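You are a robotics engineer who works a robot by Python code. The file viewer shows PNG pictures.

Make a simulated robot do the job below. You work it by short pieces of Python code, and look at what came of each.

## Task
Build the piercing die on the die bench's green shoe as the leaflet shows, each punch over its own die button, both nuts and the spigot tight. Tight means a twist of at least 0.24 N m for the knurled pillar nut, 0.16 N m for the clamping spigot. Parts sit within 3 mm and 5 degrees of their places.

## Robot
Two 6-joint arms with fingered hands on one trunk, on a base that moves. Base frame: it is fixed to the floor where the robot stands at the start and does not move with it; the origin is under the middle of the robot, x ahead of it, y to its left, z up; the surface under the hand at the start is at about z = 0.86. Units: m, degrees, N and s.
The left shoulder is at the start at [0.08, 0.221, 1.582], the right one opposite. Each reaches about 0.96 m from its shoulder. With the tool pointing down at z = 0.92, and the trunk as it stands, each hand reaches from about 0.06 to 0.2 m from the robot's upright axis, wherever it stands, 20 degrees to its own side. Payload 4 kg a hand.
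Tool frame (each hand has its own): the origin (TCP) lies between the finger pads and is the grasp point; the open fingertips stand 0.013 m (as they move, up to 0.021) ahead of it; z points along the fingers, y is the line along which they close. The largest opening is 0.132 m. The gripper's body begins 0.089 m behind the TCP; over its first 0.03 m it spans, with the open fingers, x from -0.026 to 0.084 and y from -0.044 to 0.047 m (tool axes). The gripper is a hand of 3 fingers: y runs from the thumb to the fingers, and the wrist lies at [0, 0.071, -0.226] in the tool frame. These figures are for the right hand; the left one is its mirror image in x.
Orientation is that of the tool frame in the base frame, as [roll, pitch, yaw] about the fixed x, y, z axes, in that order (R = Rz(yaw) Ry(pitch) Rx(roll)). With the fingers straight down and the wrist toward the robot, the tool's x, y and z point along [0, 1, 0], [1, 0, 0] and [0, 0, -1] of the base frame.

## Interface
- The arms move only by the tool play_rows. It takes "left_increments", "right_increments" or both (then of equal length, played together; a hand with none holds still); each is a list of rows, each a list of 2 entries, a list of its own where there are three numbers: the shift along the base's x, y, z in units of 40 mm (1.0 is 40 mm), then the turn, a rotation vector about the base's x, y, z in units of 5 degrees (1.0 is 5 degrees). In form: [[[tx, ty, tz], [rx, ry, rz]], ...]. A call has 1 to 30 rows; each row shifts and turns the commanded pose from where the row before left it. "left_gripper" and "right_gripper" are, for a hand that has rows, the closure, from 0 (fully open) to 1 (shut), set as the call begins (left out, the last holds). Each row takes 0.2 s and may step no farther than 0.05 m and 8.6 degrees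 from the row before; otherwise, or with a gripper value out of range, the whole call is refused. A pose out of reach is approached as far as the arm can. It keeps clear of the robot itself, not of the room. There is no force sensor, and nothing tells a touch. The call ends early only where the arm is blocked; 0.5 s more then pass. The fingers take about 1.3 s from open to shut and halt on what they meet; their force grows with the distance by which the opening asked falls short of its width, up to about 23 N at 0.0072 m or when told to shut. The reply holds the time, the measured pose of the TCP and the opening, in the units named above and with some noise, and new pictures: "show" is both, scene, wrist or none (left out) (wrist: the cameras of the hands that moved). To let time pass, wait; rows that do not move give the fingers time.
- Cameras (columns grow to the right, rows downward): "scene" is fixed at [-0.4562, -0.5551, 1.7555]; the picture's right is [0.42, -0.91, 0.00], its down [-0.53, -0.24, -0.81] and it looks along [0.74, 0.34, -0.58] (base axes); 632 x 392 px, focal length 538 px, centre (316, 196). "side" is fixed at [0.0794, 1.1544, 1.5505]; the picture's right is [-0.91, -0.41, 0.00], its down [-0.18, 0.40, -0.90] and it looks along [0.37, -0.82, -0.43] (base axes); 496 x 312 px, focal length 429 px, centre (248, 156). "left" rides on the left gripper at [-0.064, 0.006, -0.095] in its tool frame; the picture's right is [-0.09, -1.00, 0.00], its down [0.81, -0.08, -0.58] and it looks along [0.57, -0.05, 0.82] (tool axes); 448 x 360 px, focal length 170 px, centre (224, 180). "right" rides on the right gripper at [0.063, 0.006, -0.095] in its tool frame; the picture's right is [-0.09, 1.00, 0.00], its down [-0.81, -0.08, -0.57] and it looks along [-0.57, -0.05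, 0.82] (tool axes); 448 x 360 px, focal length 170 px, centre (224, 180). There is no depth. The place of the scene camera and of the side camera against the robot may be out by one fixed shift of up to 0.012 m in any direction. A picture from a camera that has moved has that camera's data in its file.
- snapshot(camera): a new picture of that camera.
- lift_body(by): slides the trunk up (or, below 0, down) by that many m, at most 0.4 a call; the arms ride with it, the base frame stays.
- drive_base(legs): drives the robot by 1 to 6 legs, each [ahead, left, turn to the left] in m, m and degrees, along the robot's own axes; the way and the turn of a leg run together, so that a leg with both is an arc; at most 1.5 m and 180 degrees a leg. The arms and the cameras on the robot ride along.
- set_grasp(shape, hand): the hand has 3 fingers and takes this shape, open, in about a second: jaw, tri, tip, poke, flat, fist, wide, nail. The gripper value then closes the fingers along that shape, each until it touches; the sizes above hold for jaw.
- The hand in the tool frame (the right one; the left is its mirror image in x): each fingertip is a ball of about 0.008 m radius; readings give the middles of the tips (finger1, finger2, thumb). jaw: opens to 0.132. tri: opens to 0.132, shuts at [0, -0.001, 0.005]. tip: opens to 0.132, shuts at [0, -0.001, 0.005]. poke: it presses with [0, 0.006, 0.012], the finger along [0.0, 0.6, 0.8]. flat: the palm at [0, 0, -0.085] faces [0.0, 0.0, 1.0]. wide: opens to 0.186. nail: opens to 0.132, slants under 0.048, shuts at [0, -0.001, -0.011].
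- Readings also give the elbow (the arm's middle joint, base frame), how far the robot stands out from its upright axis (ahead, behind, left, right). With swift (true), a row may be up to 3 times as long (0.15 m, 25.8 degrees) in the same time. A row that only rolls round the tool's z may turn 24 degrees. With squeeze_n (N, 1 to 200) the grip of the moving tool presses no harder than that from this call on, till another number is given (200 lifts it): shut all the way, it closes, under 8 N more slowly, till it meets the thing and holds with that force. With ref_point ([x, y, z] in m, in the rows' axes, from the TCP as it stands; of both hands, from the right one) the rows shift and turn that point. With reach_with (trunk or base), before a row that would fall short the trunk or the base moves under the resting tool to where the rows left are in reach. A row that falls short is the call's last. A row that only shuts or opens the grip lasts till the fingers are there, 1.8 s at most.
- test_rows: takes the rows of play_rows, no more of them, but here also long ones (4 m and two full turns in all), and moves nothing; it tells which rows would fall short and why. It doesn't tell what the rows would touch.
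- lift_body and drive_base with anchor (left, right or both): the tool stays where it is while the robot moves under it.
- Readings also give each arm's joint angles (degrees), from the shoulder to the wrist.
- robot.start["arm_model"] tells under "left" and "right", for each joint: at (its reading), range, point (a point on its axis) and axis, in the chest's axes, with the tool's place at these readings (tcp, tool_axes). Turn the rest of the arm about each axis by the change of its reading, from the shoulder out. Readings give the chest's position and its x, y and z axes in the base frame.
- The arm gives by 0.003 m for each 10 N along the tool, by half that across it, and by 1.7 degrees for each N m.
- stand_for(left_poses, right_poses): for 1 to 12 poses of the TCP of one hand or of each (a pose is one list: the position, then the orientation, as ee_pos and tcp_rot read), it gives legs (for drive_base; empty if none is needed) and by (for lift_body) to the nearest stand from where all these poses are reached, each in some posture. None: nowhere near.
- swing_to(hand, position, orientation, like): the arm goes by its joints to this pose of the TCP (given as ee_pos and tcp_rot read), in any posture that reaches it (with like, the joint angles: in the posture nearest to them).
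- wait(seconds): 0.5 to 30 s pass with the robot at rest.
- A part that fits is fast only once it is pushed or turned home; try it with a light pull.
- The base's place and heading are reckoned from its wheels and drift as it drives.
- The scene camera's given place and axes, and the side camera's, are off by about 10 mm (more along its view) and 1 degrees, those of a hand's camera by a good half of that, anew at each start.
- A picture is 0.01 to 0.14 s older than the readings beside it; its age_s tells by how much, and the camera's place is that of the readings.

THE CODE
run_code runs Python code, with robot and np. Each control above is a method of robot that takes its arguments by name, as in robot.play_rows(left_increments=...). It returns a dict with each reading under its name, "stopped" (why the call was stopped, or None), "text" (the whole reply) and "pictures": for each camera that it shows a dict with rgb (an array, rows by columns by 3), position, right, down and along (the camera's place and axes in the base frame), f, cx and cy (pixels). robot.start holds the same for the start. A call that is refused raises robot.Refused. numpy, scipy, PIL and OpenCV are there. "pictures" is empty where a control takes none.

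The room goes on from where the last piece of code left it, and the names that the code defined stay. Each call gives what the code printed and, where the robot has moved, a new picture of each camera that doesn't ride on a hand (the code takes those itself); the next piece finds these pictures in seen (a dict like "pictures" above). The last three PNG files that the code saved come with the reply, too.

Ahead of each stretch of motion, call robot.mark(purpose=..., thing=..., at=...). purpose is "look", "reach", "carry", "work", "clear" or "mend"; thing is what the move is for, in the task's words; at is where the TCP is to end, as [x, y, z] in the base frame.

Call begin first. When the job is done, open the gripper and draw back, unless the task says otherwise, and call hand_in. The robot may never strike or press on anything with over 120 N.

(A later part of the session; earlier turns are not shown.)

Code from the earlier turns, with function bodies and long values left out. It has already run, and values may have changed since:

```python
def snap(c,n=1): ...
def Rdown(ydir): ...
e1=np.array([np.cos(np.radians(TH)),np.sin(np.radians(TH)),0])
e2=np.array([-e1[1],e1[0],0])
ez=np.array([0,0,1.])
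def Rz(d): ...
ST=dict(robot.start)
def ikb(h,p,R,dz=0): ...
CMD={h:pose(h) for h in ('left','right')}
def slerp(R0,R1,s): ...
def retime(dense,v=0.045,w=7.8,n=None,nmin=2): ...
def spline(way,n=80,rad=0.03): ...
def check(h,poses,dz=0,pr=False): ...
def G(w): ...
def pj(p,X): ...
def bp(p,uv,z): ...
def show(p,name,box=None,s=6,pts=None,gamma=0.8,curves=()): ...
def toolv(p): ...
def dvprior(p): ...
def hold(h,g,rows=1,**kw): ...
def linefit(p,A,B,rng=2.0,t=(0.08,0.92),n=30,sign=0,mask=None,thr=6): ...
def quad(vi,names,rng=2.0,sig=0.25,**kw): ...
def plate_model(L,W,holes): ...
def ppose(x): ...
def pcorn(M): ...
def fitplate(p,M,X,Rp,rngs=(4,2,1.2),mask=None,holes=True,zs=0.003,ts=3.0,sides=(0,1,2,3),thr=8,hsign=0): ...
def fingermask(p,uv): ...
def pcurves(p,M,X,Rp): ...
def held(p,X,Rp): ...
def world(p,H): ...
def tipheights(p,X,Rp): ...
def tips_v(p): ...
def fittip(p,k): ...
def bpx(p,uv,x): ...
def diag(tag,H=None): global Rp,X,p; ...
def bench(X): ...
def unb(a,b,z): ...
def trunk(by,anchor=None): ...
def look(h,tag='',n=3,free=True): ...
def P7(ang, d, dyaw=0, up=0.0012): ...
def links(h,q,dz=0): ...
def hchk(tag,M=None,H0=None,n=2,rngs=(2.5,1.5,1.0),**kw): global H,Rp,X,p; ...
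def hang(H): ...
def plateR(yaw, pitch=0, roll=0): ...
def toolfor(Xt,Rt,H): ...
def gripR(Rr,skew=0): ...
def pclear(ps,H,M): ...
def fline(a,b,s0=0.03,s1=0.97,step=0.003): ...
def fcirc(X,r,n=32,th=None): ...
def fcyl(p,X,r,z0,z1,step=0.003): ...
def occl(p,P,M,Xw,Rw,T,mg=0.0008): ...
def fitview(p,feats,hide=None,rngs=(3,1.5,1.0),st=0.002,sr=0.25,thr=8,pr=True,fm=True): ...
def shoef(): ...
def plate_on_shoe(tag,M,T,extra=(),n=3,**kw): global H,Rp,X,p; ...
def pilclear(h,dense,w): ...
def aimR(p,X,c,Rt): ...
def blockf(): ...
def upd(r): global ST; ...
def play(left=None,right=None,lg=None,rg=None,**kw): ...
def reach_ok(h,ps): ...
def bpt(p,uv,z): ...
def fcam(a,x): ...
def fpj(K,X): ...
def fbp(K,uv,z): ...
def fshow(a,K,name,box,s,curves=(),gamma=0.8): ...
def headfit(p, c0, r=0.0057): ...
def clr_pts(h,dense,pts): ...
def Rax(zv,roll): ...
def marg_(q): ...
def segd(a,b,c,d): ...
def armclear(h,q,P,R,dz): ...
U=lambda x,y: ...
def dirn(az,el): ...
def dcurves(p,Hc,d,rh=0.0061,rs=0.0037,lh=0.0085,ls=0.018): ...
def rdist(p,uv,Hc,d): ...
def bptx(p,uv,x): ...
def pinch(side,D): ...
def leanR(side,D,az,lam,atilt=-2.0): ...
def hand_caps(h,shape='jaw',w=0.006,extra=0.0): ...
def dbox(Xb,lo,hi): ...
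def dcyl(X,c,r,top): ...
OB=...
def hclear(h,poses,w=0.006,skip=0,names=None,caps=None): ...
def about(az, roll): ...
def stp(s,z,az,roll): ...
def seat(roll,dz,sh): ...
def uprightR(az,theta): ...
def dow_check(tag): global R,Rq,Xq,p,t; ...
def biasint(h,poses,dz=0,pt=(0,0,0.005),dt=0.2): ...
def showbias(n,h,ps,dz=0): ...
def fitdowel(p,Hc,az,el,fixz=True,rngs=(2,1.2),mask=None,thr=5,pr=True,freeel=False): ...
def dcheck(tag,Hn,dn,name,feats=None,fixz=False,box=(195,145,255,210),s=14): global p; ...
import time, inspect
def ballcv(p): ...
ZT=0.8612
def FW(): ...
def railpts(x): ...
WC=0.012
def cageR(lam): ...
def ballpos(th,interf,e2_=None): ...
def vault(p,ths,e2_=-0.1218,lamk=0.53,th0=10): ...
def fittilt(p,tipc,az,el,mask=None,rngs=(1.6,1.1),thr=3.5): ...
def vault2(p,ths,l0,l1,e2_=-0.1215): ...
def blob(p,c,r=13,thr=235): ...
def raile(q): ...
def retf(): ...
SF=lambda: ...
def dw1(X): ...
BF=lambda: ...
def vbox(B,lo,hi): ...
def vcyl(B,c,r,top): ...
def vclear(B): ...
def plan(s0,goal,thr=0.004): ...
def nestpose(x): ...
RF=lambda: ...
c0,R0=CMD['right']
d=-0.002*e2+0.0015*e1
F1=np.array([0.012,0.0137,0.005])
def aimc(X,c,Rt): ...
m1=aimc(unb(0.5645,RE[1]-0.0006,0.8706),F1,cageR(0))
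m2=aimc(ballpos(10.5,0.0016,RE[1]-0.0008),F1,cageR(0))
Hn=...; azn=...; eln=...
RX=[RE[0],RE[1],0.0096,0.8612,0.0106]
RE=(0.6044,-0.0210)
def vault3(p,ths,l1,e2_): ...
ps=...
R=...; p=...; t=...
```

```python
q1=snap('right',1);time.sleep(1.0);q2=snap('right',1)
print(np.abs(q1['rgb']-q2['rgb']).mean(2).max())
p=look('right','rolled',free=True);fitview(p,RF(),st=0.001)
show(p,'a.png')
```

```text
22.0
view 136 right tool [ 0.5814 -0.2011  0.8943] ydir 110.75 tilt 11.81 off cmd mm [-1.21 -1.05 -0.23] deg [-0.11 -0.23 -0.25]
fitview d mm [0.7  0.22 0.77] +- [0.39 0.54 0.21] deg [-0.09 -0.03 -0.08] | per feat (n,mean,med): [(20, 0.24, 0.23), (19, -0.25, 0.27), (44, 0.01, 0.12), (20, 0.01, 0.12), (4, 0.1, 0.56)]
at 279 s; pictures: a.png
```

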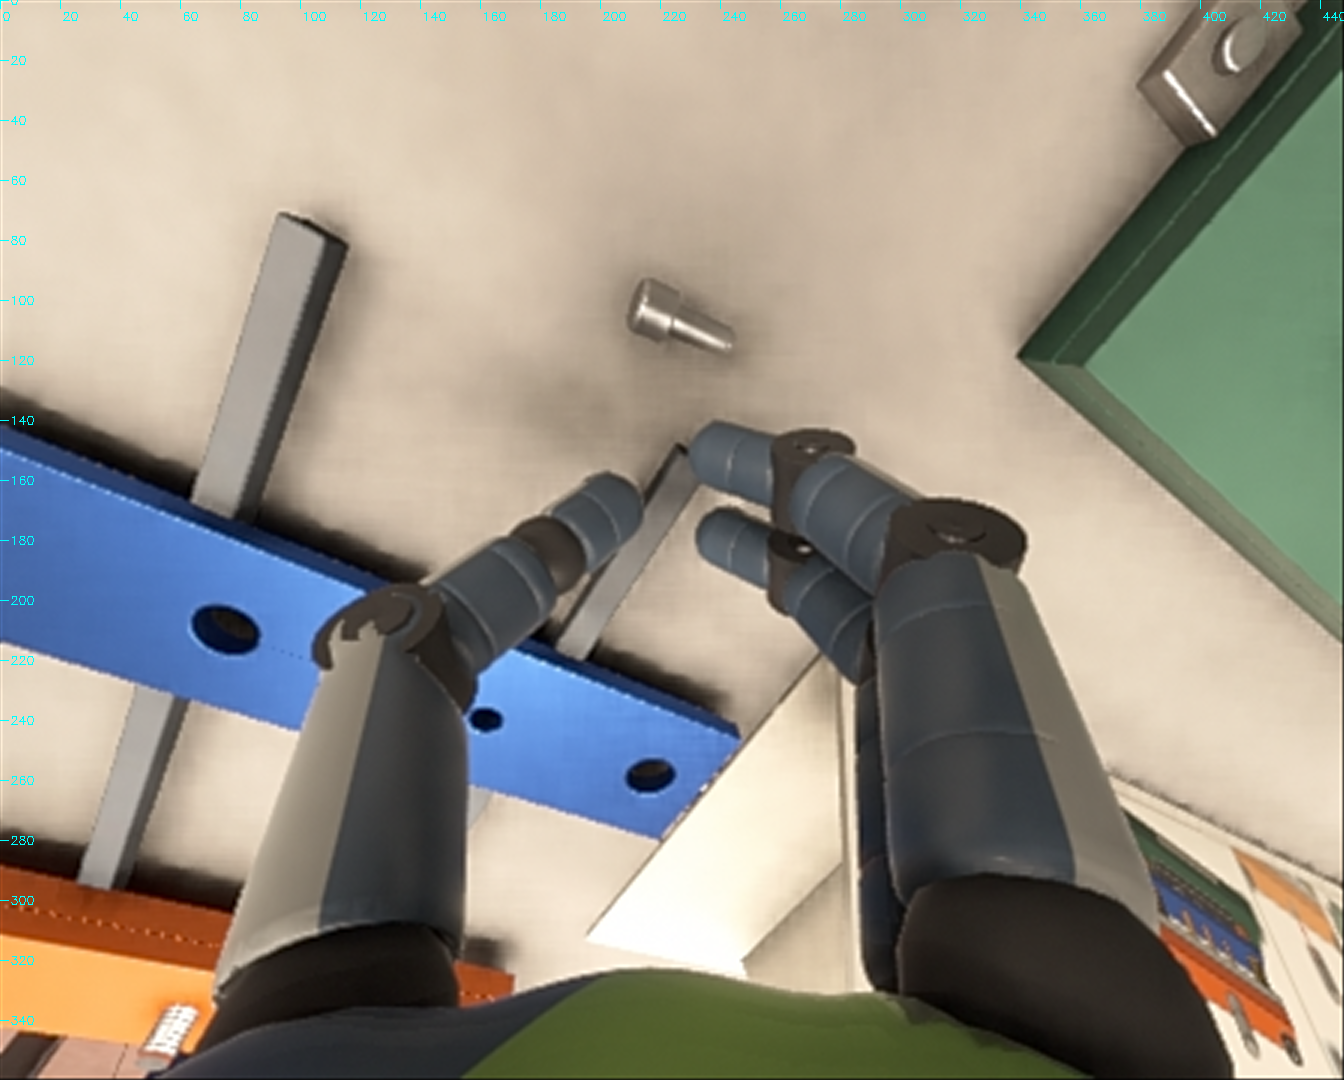

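```python
H0=bp(p,np.array([[218.5,103.5]]),0.8677).reshape(3);T0=bp(p,np.array([[242.5,114.]]),0.865).reshape(3)
az0=np.degrees(np.arctan2(*(T0-H0)[[1,0]]))%360;print(bench(H0),bench(T0),az0)
Hn,azn,eln=fitdowel(p,H0,az0,-8,rngs=(1.5,1.0))
show(p,'a.png',(200,82,255,128),20,gamma=0.7,curves=dcurves(p,Hn,dirn(azn,eln),lh=0.009,rs=0.0039))
print('tip',bench(Hn+0.0213*dirn(azn,eln)))
if 'dw' in OB: del OB['dw']
for yd in (azn+118,azn-118):
    for side in (-1,):
        Rr=Rdown(yd);print(yd%360,ikb('right',Hn+[0,0,0.007],Rr))
```

```text
[ 0.5791 -0.0482  0.8677] [ 0.5754 -0.0282  0.865 ] 83.64051789102407
dowel [ 0.5792 -0.0493  0.8677] az 82.7 el -8.0 n 51 med 0.20
tip [ 0.5757 -0.0285  0.8647]
200.73366301770938 [  2.5372   4.7042  73.1942  22.0479 -42.4884 145.121 ]
324.7336630177094 [   3.6652   30.7176   34.7336   20.0029 -100.397    29.0132]
at 279 s; pictures: a.png
```

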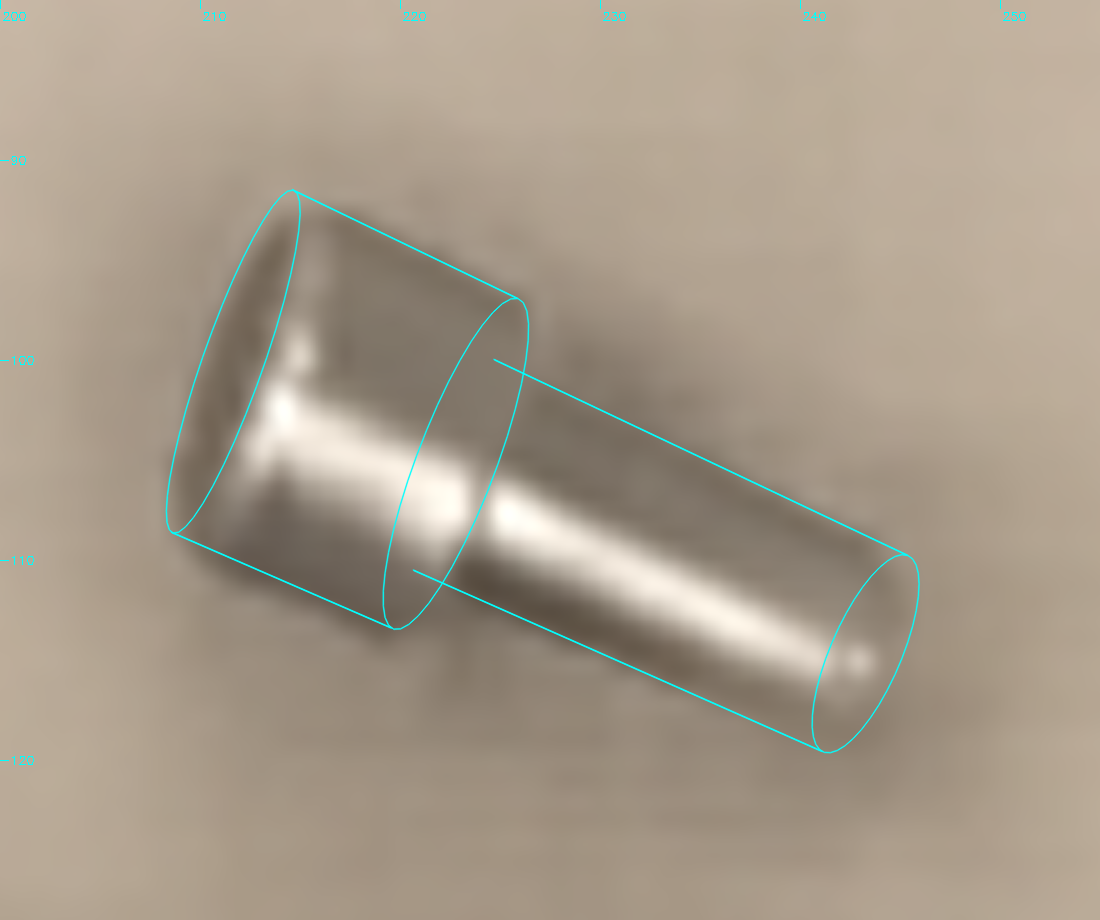

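```python
d0=dirn(azn,0);apex=Hn+0.047*d0
Rp_=Rdown(169)
a0=aimR(p,Hn,np.array([-0.0025,0.0,0.0074]),Rp_)
c0,R0=CMD['right']
ps=retime(spline([CMD['right'],(c0+[0,0,0.006],slerp(R0,a0[1],0.15)),(a0[0]+[0,0,0.018],a0[1]),a0],rad=0.01),0.012,7.5)
robot.mark(purpose='mend',thing='headed dowel lying on the bench',at=[float(x) for x in a0[0]])
print(len(ps),check('right',ps),hclear('right',ps,w=0.018,skip=3))
if reach_ok('right',ps):
    play(right=ps,rg=G(0.018))
    p=look('right','round lying',free=False);fitview(p,RF(),st=0.0015);t,R=toolv(p);print(bench(t))
    Hn,azn,eln=fitdowel(p,Hn,azn,-8);print('head in tool',R.T@(Hn-t))
    show(p,'a.png',(190,140,260,210),14,gamma=0.7,curves=dcurves(p,Hn,dirn(azn,eln),lh=0.009,rs=0.0039))
```

```text
11 12.50664866572933 {'table': (np.float64(9.4), 39)}
right t=281.6 pos [ 0.5391 -0.2183  0.8742] err mm [-1.1 -2.4 -0.4] deg [ 0.13 -0.45 -0.05] w 0.017 q [  -2.4    3.3   75.   -13.4  -39.5 -159.4] chest z 1.5808
view 137 right tool [ 0.5395 -0.2179  0.8746] ydir 169.17 tilt 0.17 off cmd mm [-0.78 -2.   -0.01] deg [ 0.14 -0.42 -0.18]
fitview d mm [-0.55  0.04  1.12] +- [0.42 0.36 0.52] deg [-0.17 -0.12  0.05] | per feat (n,mean,med): [(17, 0.23, 0.27), (12, -0.28, 0.74), (48, -0.07, 0.21), (5, 0.12, 0.14), (4, -0.23, 0.5)]
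[ 0.5791 -0.0532  0.8755]
dowel [ 0.5803 -0.0496  0.8677] az 84.0 el -8.0 n 45 med 0.11
head in tool [-0.0034 -0.0015  0.0078]
at 282 s; pictures: scene, side, a.png
```

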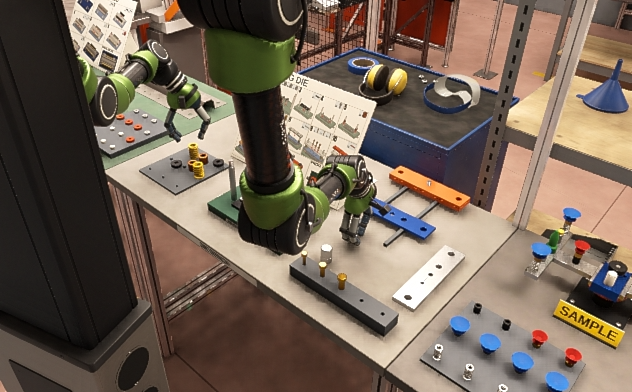

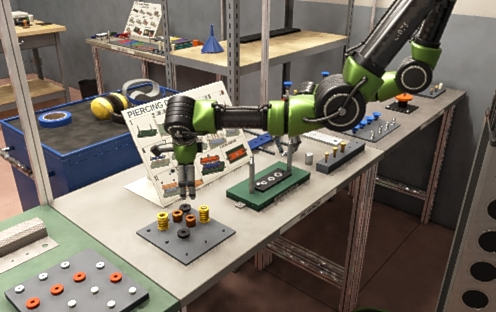

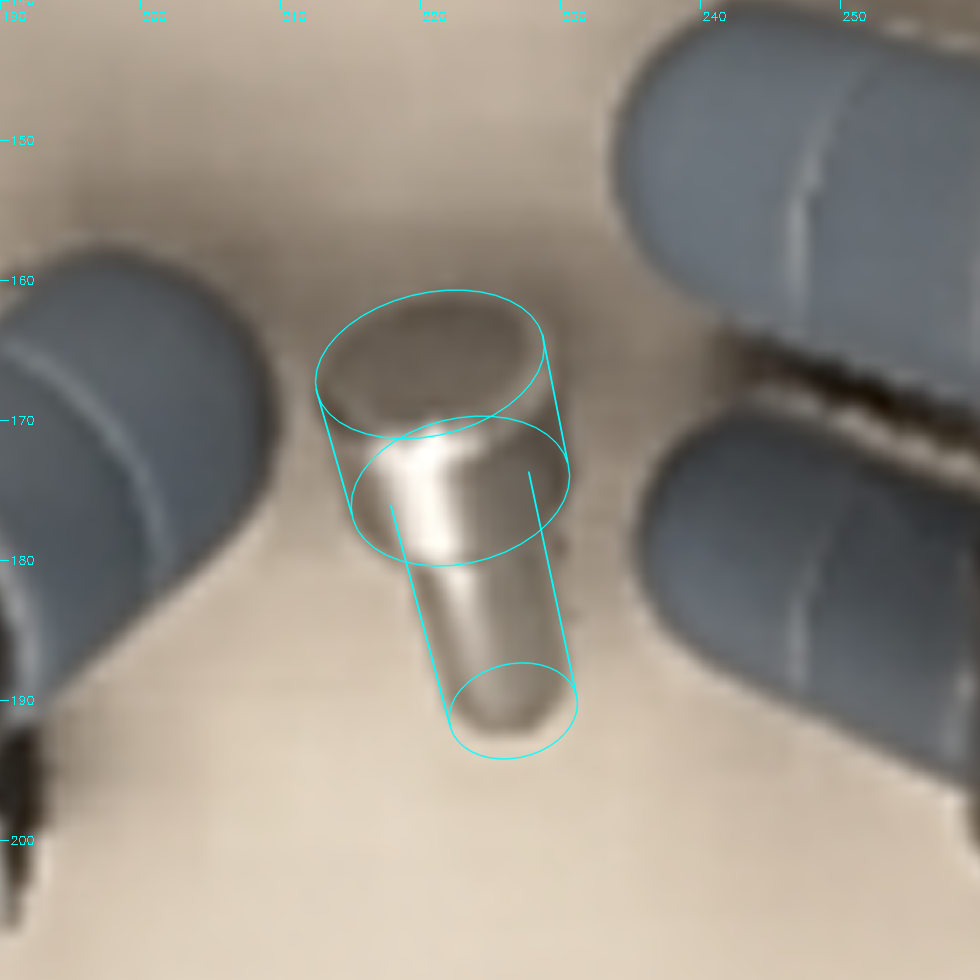

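```python
d0=dirn(azn,0);apex=Hn+0.047*d0
way=[]
for f in np.linspace(0.1,1,10):
    Hf=apex-0.047*dirn(azn-31*f,0)
    way.append(aimR(p,Hf,np.array([-0.0030-0.0026*f,-0.0032-0.0002*f,0.0075]),Rp_))
ps=retime([CMD['right']]+way,0.005,4);print(len(ps))
if reach_ok('right',ps):
    play(right=ps)
    p=look('right','rolled round',free=False);fitview(p,RF(),st=0.0015);t,R=toolv(p);print(bench(t))
    Hg=t+R@np.array([-0.0056,-0.001,0.0075]);Hg[2]=0.8677
    Hn,azn,eln=fitdowel(p,Hg,azn-31,-8,rngs=(3,2,1.2));print('head in tool',R.T@(Hn-t))
    show(p,'a.png',(190,140,260,210),14,gamma=0.7,curves=dcurves(p,Hn,dirn(azn,eln),lh=0.009,rs=0.0039))
```

```text
8
right t=283.7 pos [ 0.5137 -0.2107  0.8743] err mm [-0.9 -2.2  0.1] deg [ 0.02 -0.25  0.07] w 0.0181 q [  -3.6   -0.5   79.3  -14.2  -40.8 -158. ] chest z 1.5807
view 138 right tool [ 0.5142 -0.2106  0.8747] ydir 169.12 tilt 0.26 off cmd mm [-0.49 -2.16  0.45] deg [ 0.02 -0.29 -0.01]
fitview d mm [-0.55 -0.08 -0.  ] +- [0.45 0.42 0.44] deg [0.02 0.02 0.03] | per feat (n,mean,med): [(16, -0.0, 0.18), (11, 0.08, 0.24), (50, -0.02, 0.13), (13, -0.0, 0.01), (1, -0.06, 0.06)]
[ 0.5525 -0.0534  0.8747]
dowel [ 0.5536 -0.0489  0.8677] az 57.0 el -8.0 n 29 med 0.21
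head in tool [-0.0043 -0.0016  0.007 ]
at 284 s; pictures: scene, side, a.png
```

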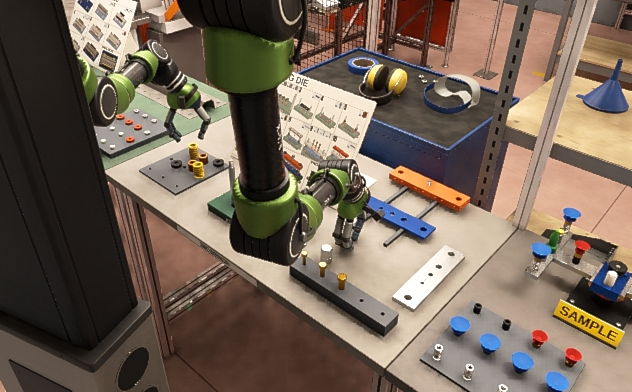

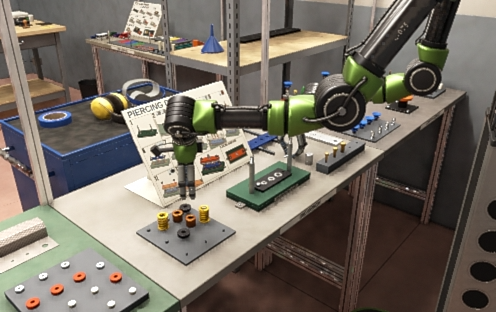

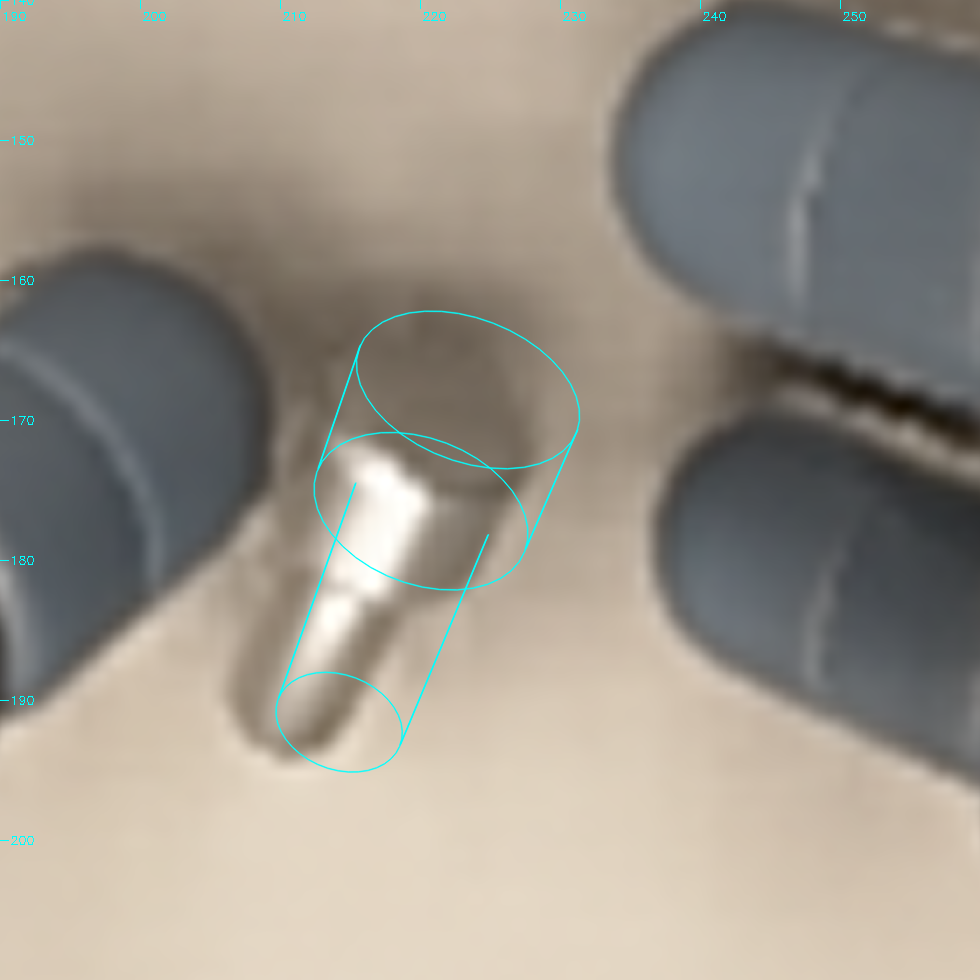

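```python
hold('right',G(0.004),1,squeeze_n=3)
p=look('right','pinch3',free=False);fitview(p,RF(),st=0.0015,pr=False);t,R=toolv(p)
Hg=t+R@np.array([-0.0055,0.0,0.007]);Hg[2]=0.8677
Hn,azn,eln=fitdowel(p,Hg,51,-8);cH=R.T@(Hn-t);print('head in tool',cH,ST['right_fingertips'])
show(p,'b.png',(190,140,260,210),14,gamma=0.7,curves=dcurves(p,Hn,dirn(azn,eln),lh=0.009,rs=0.0039))
RE=(0.6036,-0.1206)
a1=aimR(p,unb(0.5785,RE[1]+0.0008,Hn[2]+0.0003),cH,Rdown(169.1-(azn-343.2)%360))
ps=retime(spline([CMD['right'],a1]),0.012,6);print(len(ps),hclear('right',ps,skip=3))
if abs(cH[0]+0.0055)<0.003 and abs(azn-51)<10 and reach_ok('right',ps):
    play(right=ps)
    p=look('right','at rail3',free=False);fitview(p,FW(),st=0.0015);t,R=toolv(p);print(bench(t))
    Hg=t+R@cH;Hg[2]=0.8677
    Hn,azn,eln=fitdowel(p,Hg,343.5,-8)
    print('head in tool',R.T@(Hn-t),'tip',bench(Hn+0.0213*dirn(azn,eln)))
    RX=[RE[0],RE[1],0.0096,0.8612,0.0106]
    show(p,'a.png',(195,155,245,215),18,gamma=0.8,curves=dcurves(p,Hn,dirn(azn,eln),lh=0.009,rs=0.0039)+[pj(p,railpts(RX)[[0,1,3,2]])])
```

```text
right t=284.4 pos [ 0.5134 -0.2107  0.8739] err mm [-1.2 -2.2 -0.3] deg [ 0.04 -0.15  0.07] w 0.0093 q [  -3.6   -0.5   79.3  -14.1  -40.8 -158. ] chest z 1.5807
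view 139 right tool [ 0.5138 -0.2106  0.8742] ydir 169.12 tilt 0.35 off cmd mm [-0.82 -2.14 -0.01] deg [ 0.04 -0.21 -0.01]
dowel [ 0.5523 -0.0468  0.8677] az 48.3 el -8.0 n 48 med 0.25
head in tool [-0.0064 -0.0013  0.0065] [[0.012, 0.0108, 0.0055], [-0.011, 0.0119, 0.0055], [0.0, -0.0129, 0.0037]]
13 {'table': (np.float64(8.9), 39), 'spigot': (np.float64(25.1), 29)}
right t=287.5 pos [ 0.5135 -0.2819  0.8749] err mm [-1.  -1.8  0.4] deg [-0.27 -0.53 -0.08] w 0.0088 q [ -1.1   7.6  69.6 -41.5 -71.6 -91.3] chest z 1.5798
view 140 right tool [ 0.5137 -0.2817  0.8743] ydir 104.05 tilt 0.42 off cmd mm [-0.87 -1.59 -0.26] deg [-0.32 -0.49 -0.13]
fitview d mm [ 0.84  1.52 -0.75] +- [0.54 0.62 0.83] deg [-0.14  0.18 -0.26] | per feat (n,mean,med): [(53, 0.22, 0.24), (13, -0.31, 0.28), (16, 0.27, 0.43), (32, 0.07, 0.36)]
[ 0.5734 -0.1203  0.8733]
dowel [ 0.579  -0.1187  0.8677] az 342.8 el -8.0 n 25 med 0.31
head in tool [-0.0056 -0.0014  0.0056] tip [ 0.6001 -0.1188  0.8647]
at 288 s; pictures: scene, side, b.png, a.png
```

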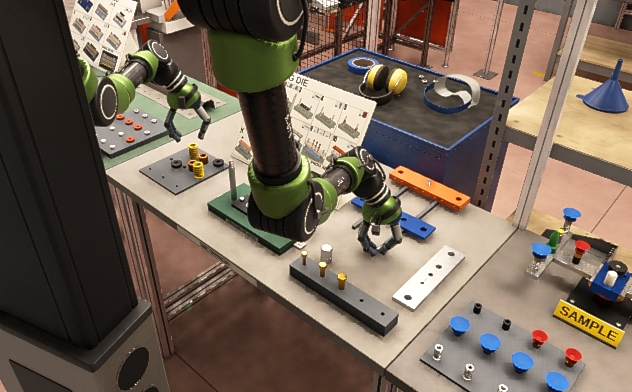

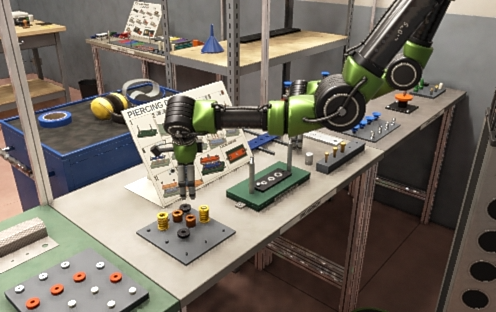

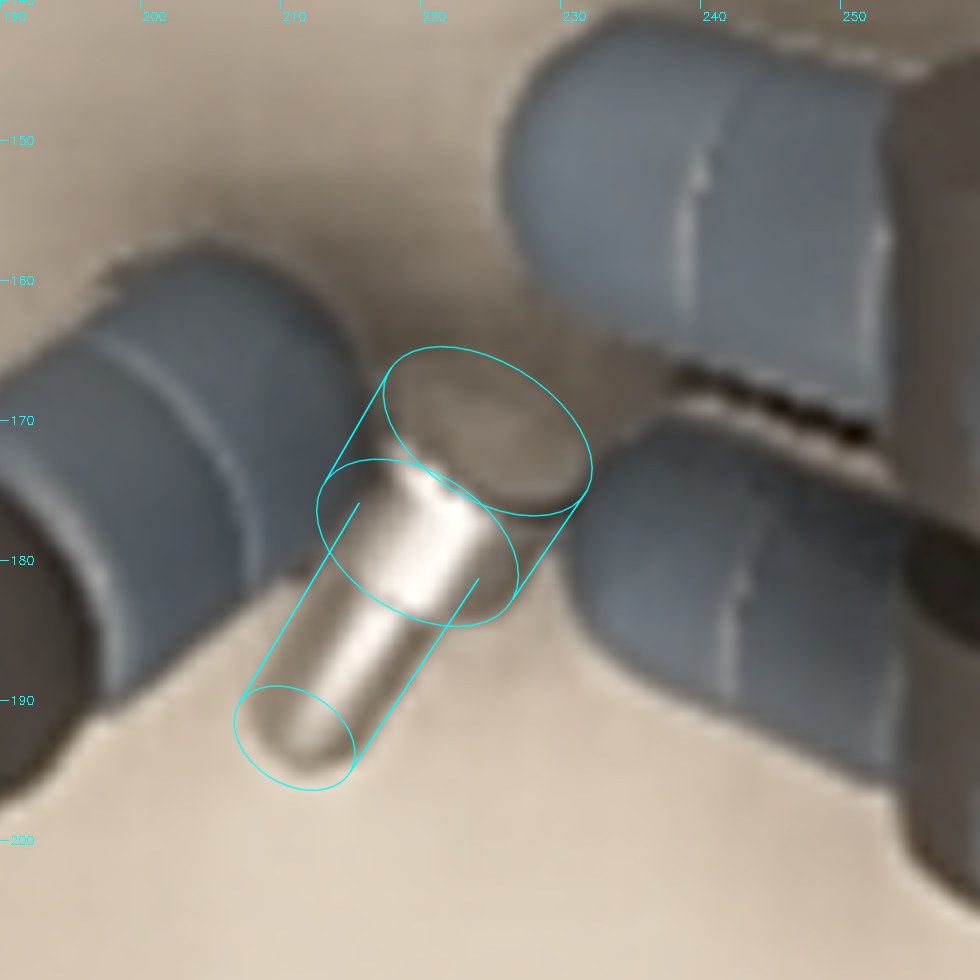

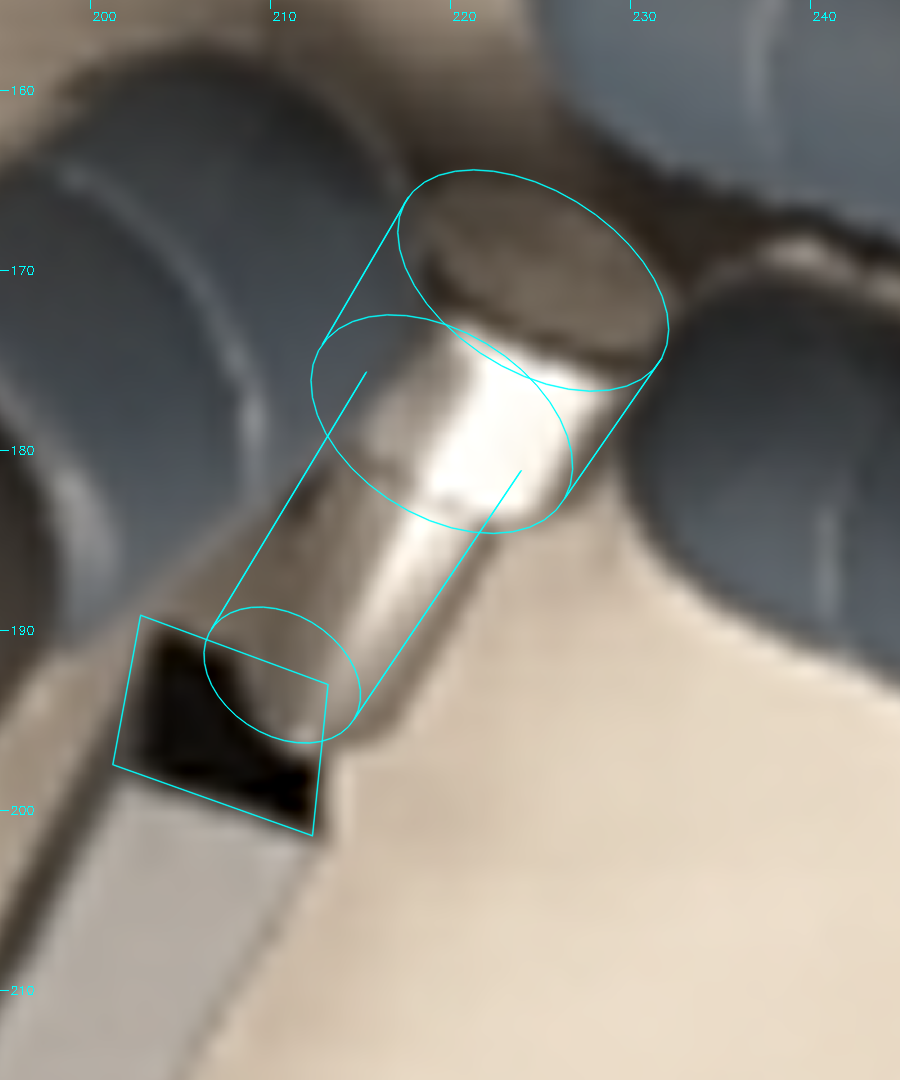

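```python
FW2=lambda:FW()+[fline(unb(0.608,-0.1206+s*0.0048,ZT+0.0106),unb(0.67,-0.1206+s*0.0048,ZT+0.0106)) for s in(1,-1)]+[fline(unb(0.6036,-0.1252,ZT+0.0106),unb(0.6036,-0.116,ZT+0.0106))]
fitview(p,FW2(),st=0.0015);t,R=toolv(p);print(bench(t))
Hn,azn,eln=fitdowel(p,unb(0.579,-0.1185,0.8677),346.5,-8,rngs=(1.3,1.0))
tipb=bench(Hn+0.0213*dirn(azn,eln));print('tip',tipb)
show(p,'b.png',(195,155,245,215),18,gamma=0.8,curves=dcurves(p,Hn,dirn(azn,eln),lh=0.009,rs=0.0039)+[pj(p,railpts(RX)[[0,1,3,2]])])
```

```text
fitview d mm [ 0.97  0.97 -1.71] +- [0.39 0.36 0.2 ] deg [-0.28  0.1  -0.17] | per feat (n,mean,med): [(53, 0.23, 0.23), (13, -0.26, 0.23), (16, 0.32, 0.47), (32, 0.05, 0.35), (17, -0.07, 0.24), (19, 0.07, 0.13), (4, 0.02, 0.07)]
[ 0.5738 -0.1208  0.8724]
dowel [ 0.5787 -0.1188  0.8677] az 346.0 el -8.0 n 28 med 0.11
tip [ 0.5998 -0.1178  0.8647]
at 288 s; pictures: b.png
```

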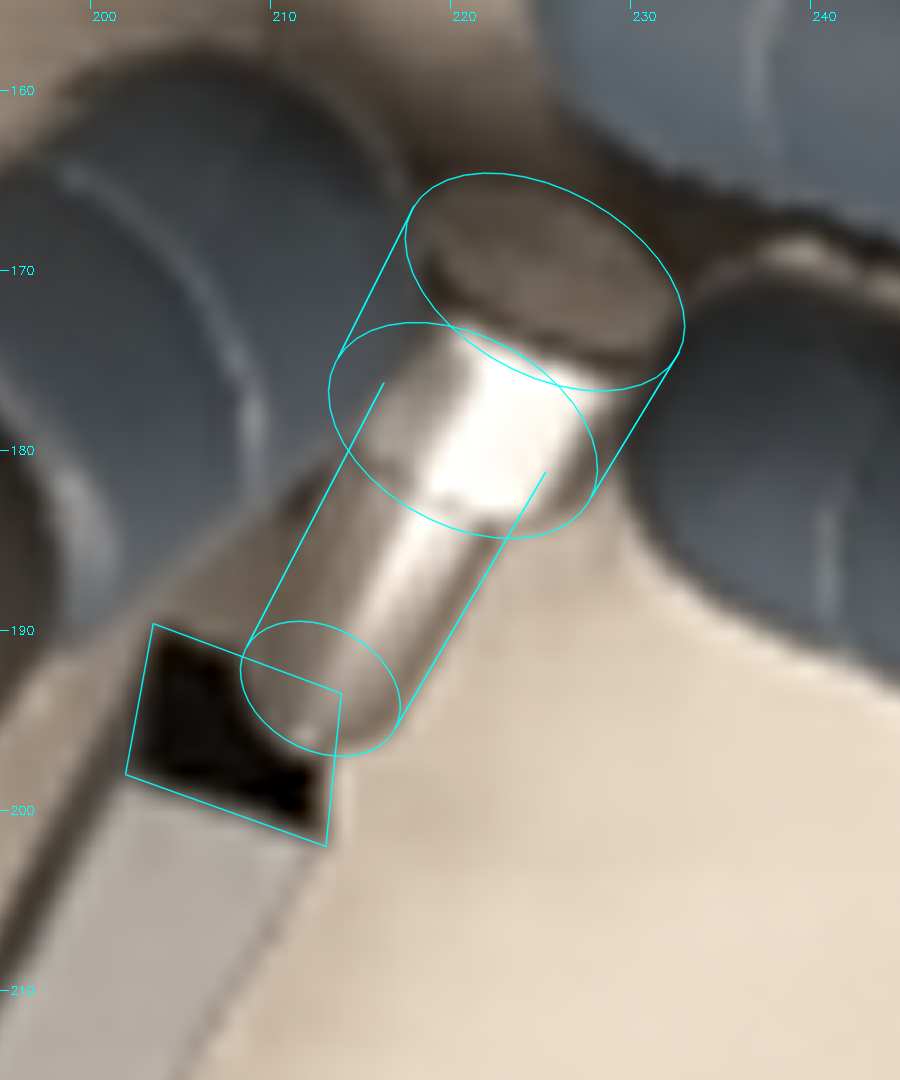

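```python
p['dv']=dvprior(p);fitview(p,FW2(),st=0.0006);t,R=toolv(p);print(bench(t))
c0,R0=CMD['right']
d=-0.0022*e2+0.0012*e1;Ry=Rz(-2)@R0
play(right=[(c0+d*0.6,slerp(R0,Ry,0.6)),(c0+d,Ry)])
cur=CMD['right'];CMD['right']=(c0,R0)
m1=aimR(p,unb(0.5635,RE[1]-0.0012,0.8722),F1,cageR(-7));m2=aimR(p,ballpos(13,0.0016,RE[1]-0.0012),F1,cageR(-7))
CMD['right']=cur
ps=retime(spline([cur,m1,m2],rad=0.003),0.004,4)
robot.mark(purpose='mend',thing='headed dowel: tip it upright against the rail',at=[float(x) for x in m2[0]])
if reach_ok('right',ps): play(right=ps,rg=G(WC),squeeze_n=200)
p=look('right','in corner3',free=False);fitview(p,FW2(),st=0.0007)
t,R=toolv(p);print('F1',bench(t+R@F1),fittip(p,0))
Hn,azn,eln=fitdowel(p,unb(0.5815,RE[1]-0.0008,0.8679),345,-8.5,rngs=(1.8,1.0),mask=lambda uv:~((uv[:,0]>229)&(uv[:,1]<163)))
print('tip',bench(Hn+0.0213*dirn(azn,eln)),'face',bench(Hn-0.0045*dirn(azn,eln)))
show(p,'a.png',(200,140,255,195),18,gamma=0.6,curves=dcurves(p,Hn,dirn(azn,eln),lh=0.009,rs=0.0039)+[pj(p,railpts(RX)[[0,1,3,2]])])
```

```text
fitview d mm [ 0.53 -0.   -0.74] +- [0.31 0.35 0.25] deg [-0.03  0.27  0.13] | per feat (n,mean,med): [(31, 0.55, 0.57), (14, -0.1, 0.09), (16, 0.05, 0.1), (32, -0.01, 0.44), (18, -0.08, 0.27), (19, 0.04, 0.1), (4, -0.06, 0.07)]
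[ 0.5731 -0.1213  0.8732]
right t=288.2 pos [ 0.5135 -0.2841  0.8742] err mm [-1.5 -1.5 -0.3] deg [-0.25 -0.21  0.12] w 0.0088 q [ -0.9   8.2  69.  -41.5 -72.7 -90. ] chest z 1.5798
right t=290.0 pos [ 0.5271 -0.2897  0.8807] err mm [-0.1 -1.7  0.3] deg [-0.34 -0.38 -0.24] w 0.0128 q [ -0.7   4.1  73.7 -45.1 -62.9 -92.4] chest z 1.5798
view 141 right tool [ 0.5268 -0.29    0.8803] ydir 110.83 tilt 7.08 off cmd mm [-0.37 -1.97 -0.06] deg [-0.31 -0.35 -0.29]
fitview d mm [-0.47  0.76 -0.46] +- [0.21 0.35 0.19] deg [-0.04  0.37  0.05] | per feat (n,mean,med): [(22, 0.42, 0.43), (14, -0.11, 0.09), (20, 0.01, 0.12), (32, -0.03, 0.51), (8, 0.08, 0.09), (2, -0.2, 0.2), (19, -0.12, 0.13), (19, 0.07, 0.13), (2, 0.14, 0.14)]
F1 [ 0.5697 -0.1217  0.8723] [0.0131 0.0046]
dowel [ 0.5813 -0.122   0.8679] az 346.3 el -8.5 n 37 med 0.14
tip [ 0.6023 -0.1208  0.8648] face [ 0.5769 -0.1222  0.8686]
at 290 s; pictures: scene, side, a.png
```

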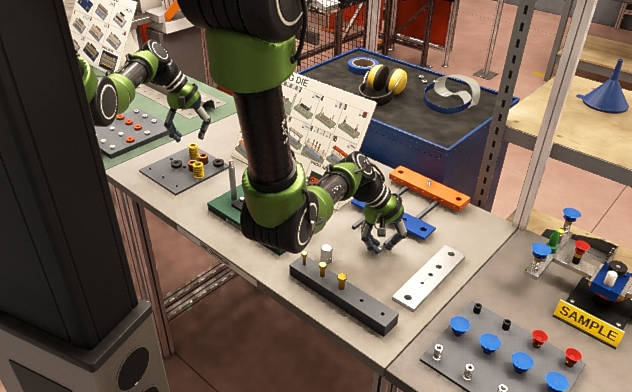

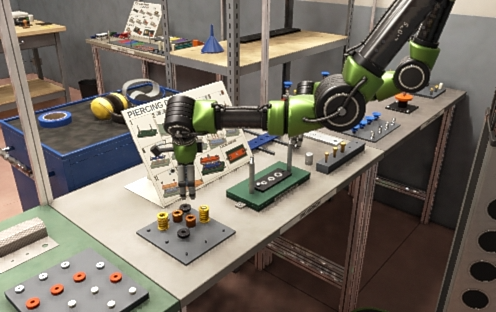

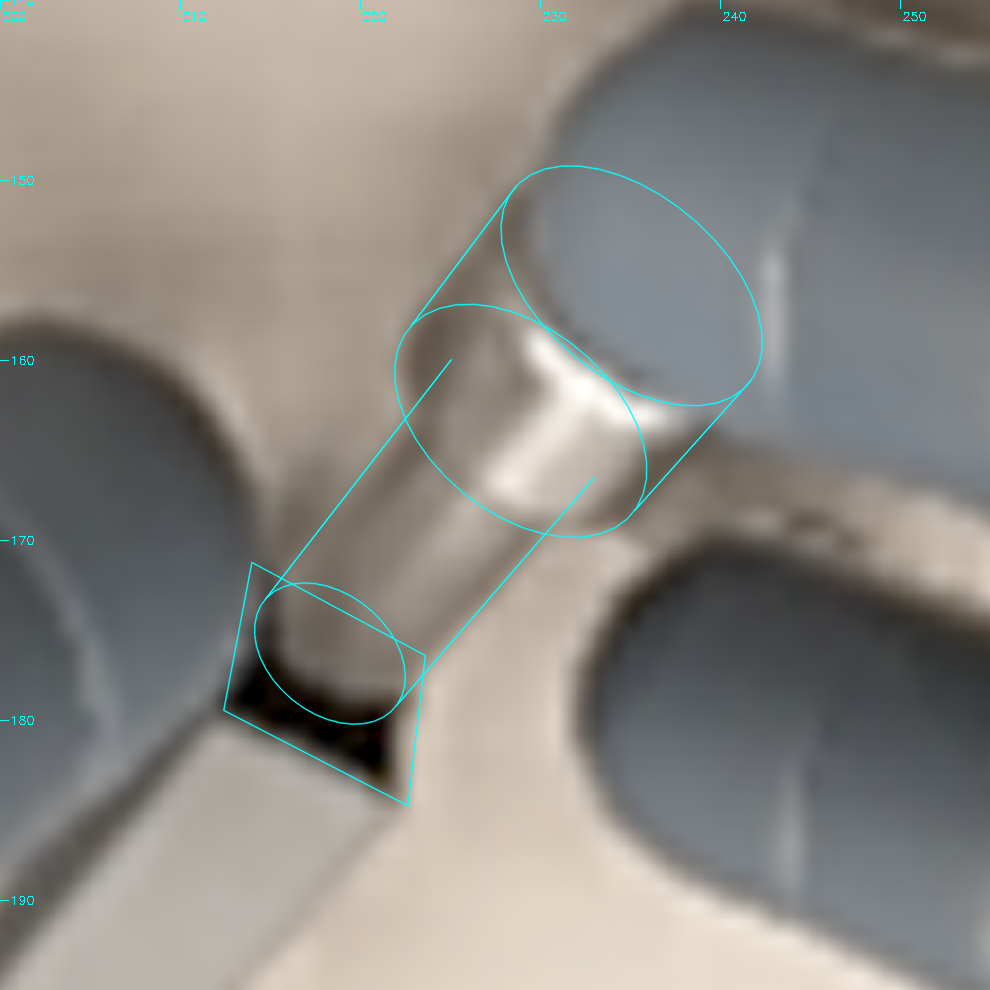

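```python
F1=np.array([0.012,0.0133,0.005])
ps=[aimR(p,ballpos(th,0.0018+0.0006*(th-13)/40,-0.1215),F1,cageR(-7+27*(th-13)/40)) for th in(15,21,29,38,46,51,53)]
if reach_ok('right',ps): play(right=ps)
p=look('right','vault3 53',free=False);fitview(p,FW2(),st=0.001)
t,R=toolv(p);print('F1',bench(t+R@F1),'wanted',bench(ballpos(53,0.0024)))
tipc=unb(RE[0]-0.0025,-0.1208,ZT+0.0017)
Hn,dn=fittilt(p,tipc+0.0008*dirn(343.2,-55),343.2,-55)
f=t+R@F1-tipc;print('F1 along',-f@dn,'off axis',np.round(bench(f-(f@dn)*dn)*1e3,1))
show(p,'a.png',(190,125,270,205),13,gamma=0.7,curves=dcurves(p,Hn,dn,lh=0.009,rs=0.0039)+[pj(p,railpts(RX)[[0,1,3,2]])])
```

```text
right t=291.9 pos [ 0.5384 -0.2926  0.8889] err mm [-1.5 -1.3  0.3] deg [-0.28  0.08  0.06] w 0.0129 q [   3.4   24.8   47.8  -32.2  -75.5 -111.3] chest z 1.5798
view 142 right tool [ 0.5383 -0.2921  0.8897] ydir 109.69 tilt 20.03 off cmd mm [-1.62 -0.75  1.11] deg [-0.32  0.03  0.04]
fitview d mm [ 1.52 -0.8  -1.18] +- [0.2  0.15 0.08] deg [0.13 0.51 0.01] | per feat (n,mean,med): [(15, 0.45, 0.46), (3, 0.08, 0.12), (13, 0.15, 0.16), (20, 0.34, 0.27), (21, -0.04, 0.14), (16, -0.06, 0.11), (19, -0.04, 0.13), (16, -0.02, 0.12), (3, -0.33, 0.25)]
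F1 [ 0.5821 -0.1215  0.8898] wanted [ 0.5817 -0.1206  0.8889]
head [ 0.5879 -0.1217  0.8801] dir [ 0.609  0.042 -0.792] el 52.4 21
F1 along 0.03293312240722908 off axis [1.1 0.7 0.8]
at 292 s; pictures: scene, side, a.png
```

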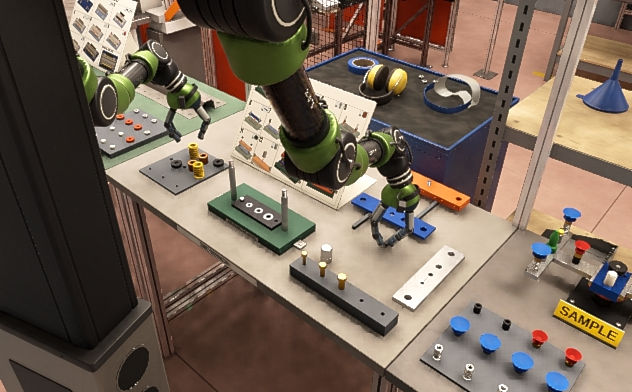

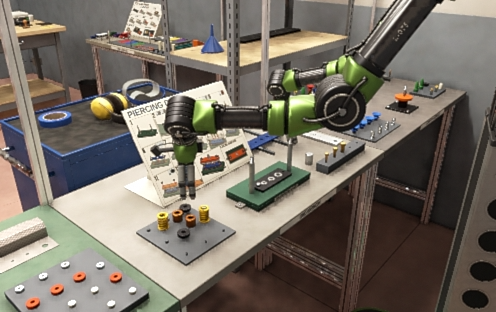

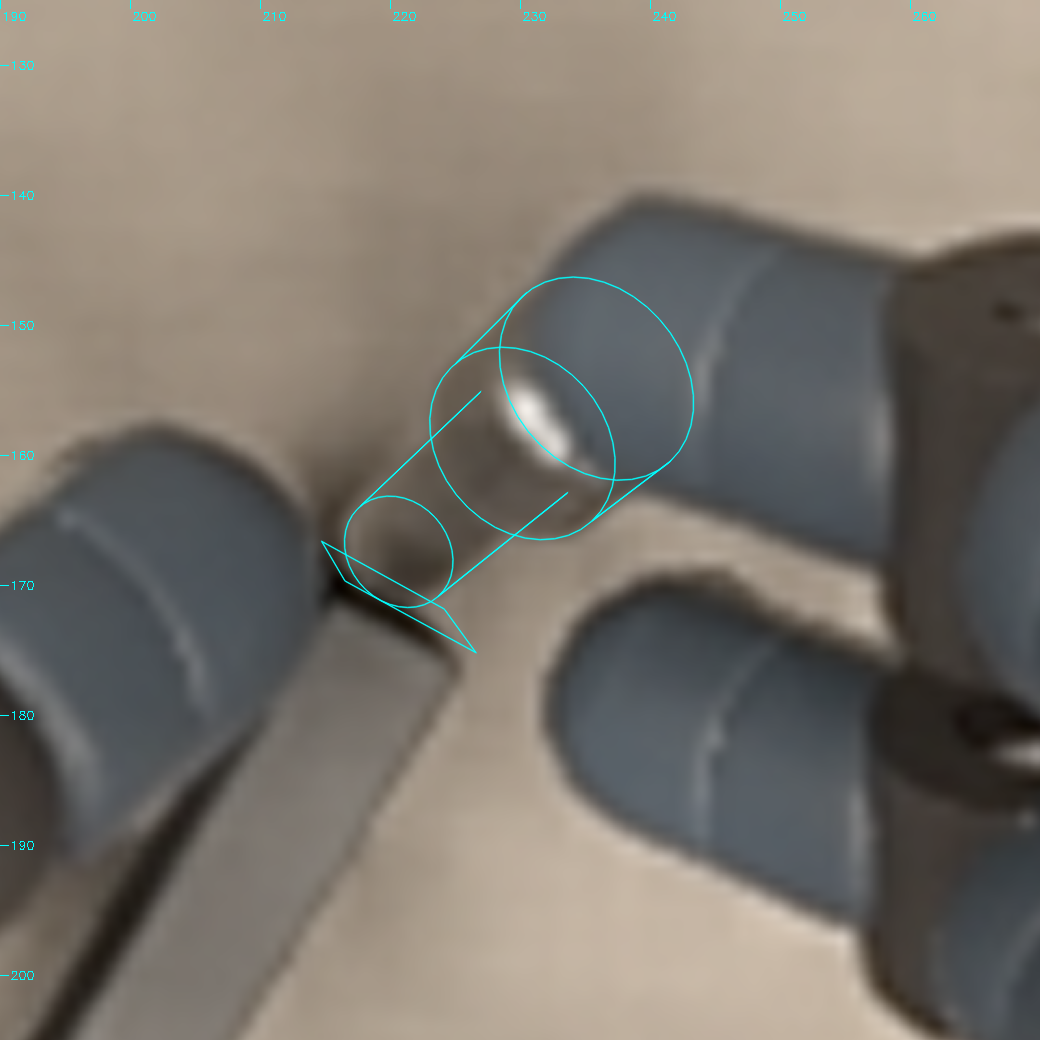

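```python
ps=[aimR(p,ballpos(th,0.0021+0.0004*(th-53)/32,-0.1213+0.0008*(th-53)/32),F1,cageR(20.3)) for th in(57,64,72,79,83,85)]
if reach_ok('right',ps): play(right=ps)
p=look('right','vault3 85',free=False);fitview(p,FW2(),st=0.001)
t,R=toolv(p);print('F1',bench(t+R@F1),'wanted',bench(ballpos(85,0.0025)))
ax=unb(RE[0]-0.0036,-0.121,ZT)
show(p,'a.png',(190,115,270,195),13,gamma=0.7,curves=dcurves(p,ax+[0,0,0.0213],-ez+1e-3*e1,lh=0.009,rs=0.0039))
show(p,'b.png',(210,130,255,175),22,gamma=0.7)
```

```text
right t=294.0 pos [ 0.5537 -0.297   0.8941] err mm [-0.9 -2.3  1.5] deg [-0.29 -0.31  0.17] w 0.0128 q [   3.6   27.7   44.   -32.6  -74.3 -110.6] chest z 1.5798
view 143 right tool [ 0.5542 -0.2967  0.894 ] ydir 109.77 tilt 19.51 off cmd mm [-0.38 -2.01  1.4 ] deg [-0.34 -0.23  0.14]
fitview d mm [ 0.4   0.46 -0.63] +- [0.29 0.16 0.08] deg [ 0.17  0.05 -0.07] | per feat (n,mean,med): [(5, -0.48, 0.48), (20, -0.04, 0.19), (4, 0.61, 0.61), (12, 0.16, 0.17), (22, -0.0, 0.12), (13, -0.0, 0.02), (18, -0.02, 0.12), (10, 0.18, 0.13)]
F1 [ 0.5981 -0.1202  0.8947] wanted [ 0.5971 -0.1206  0.8938]
at 294 s; pictures: scene, side, a.png, b.png
```

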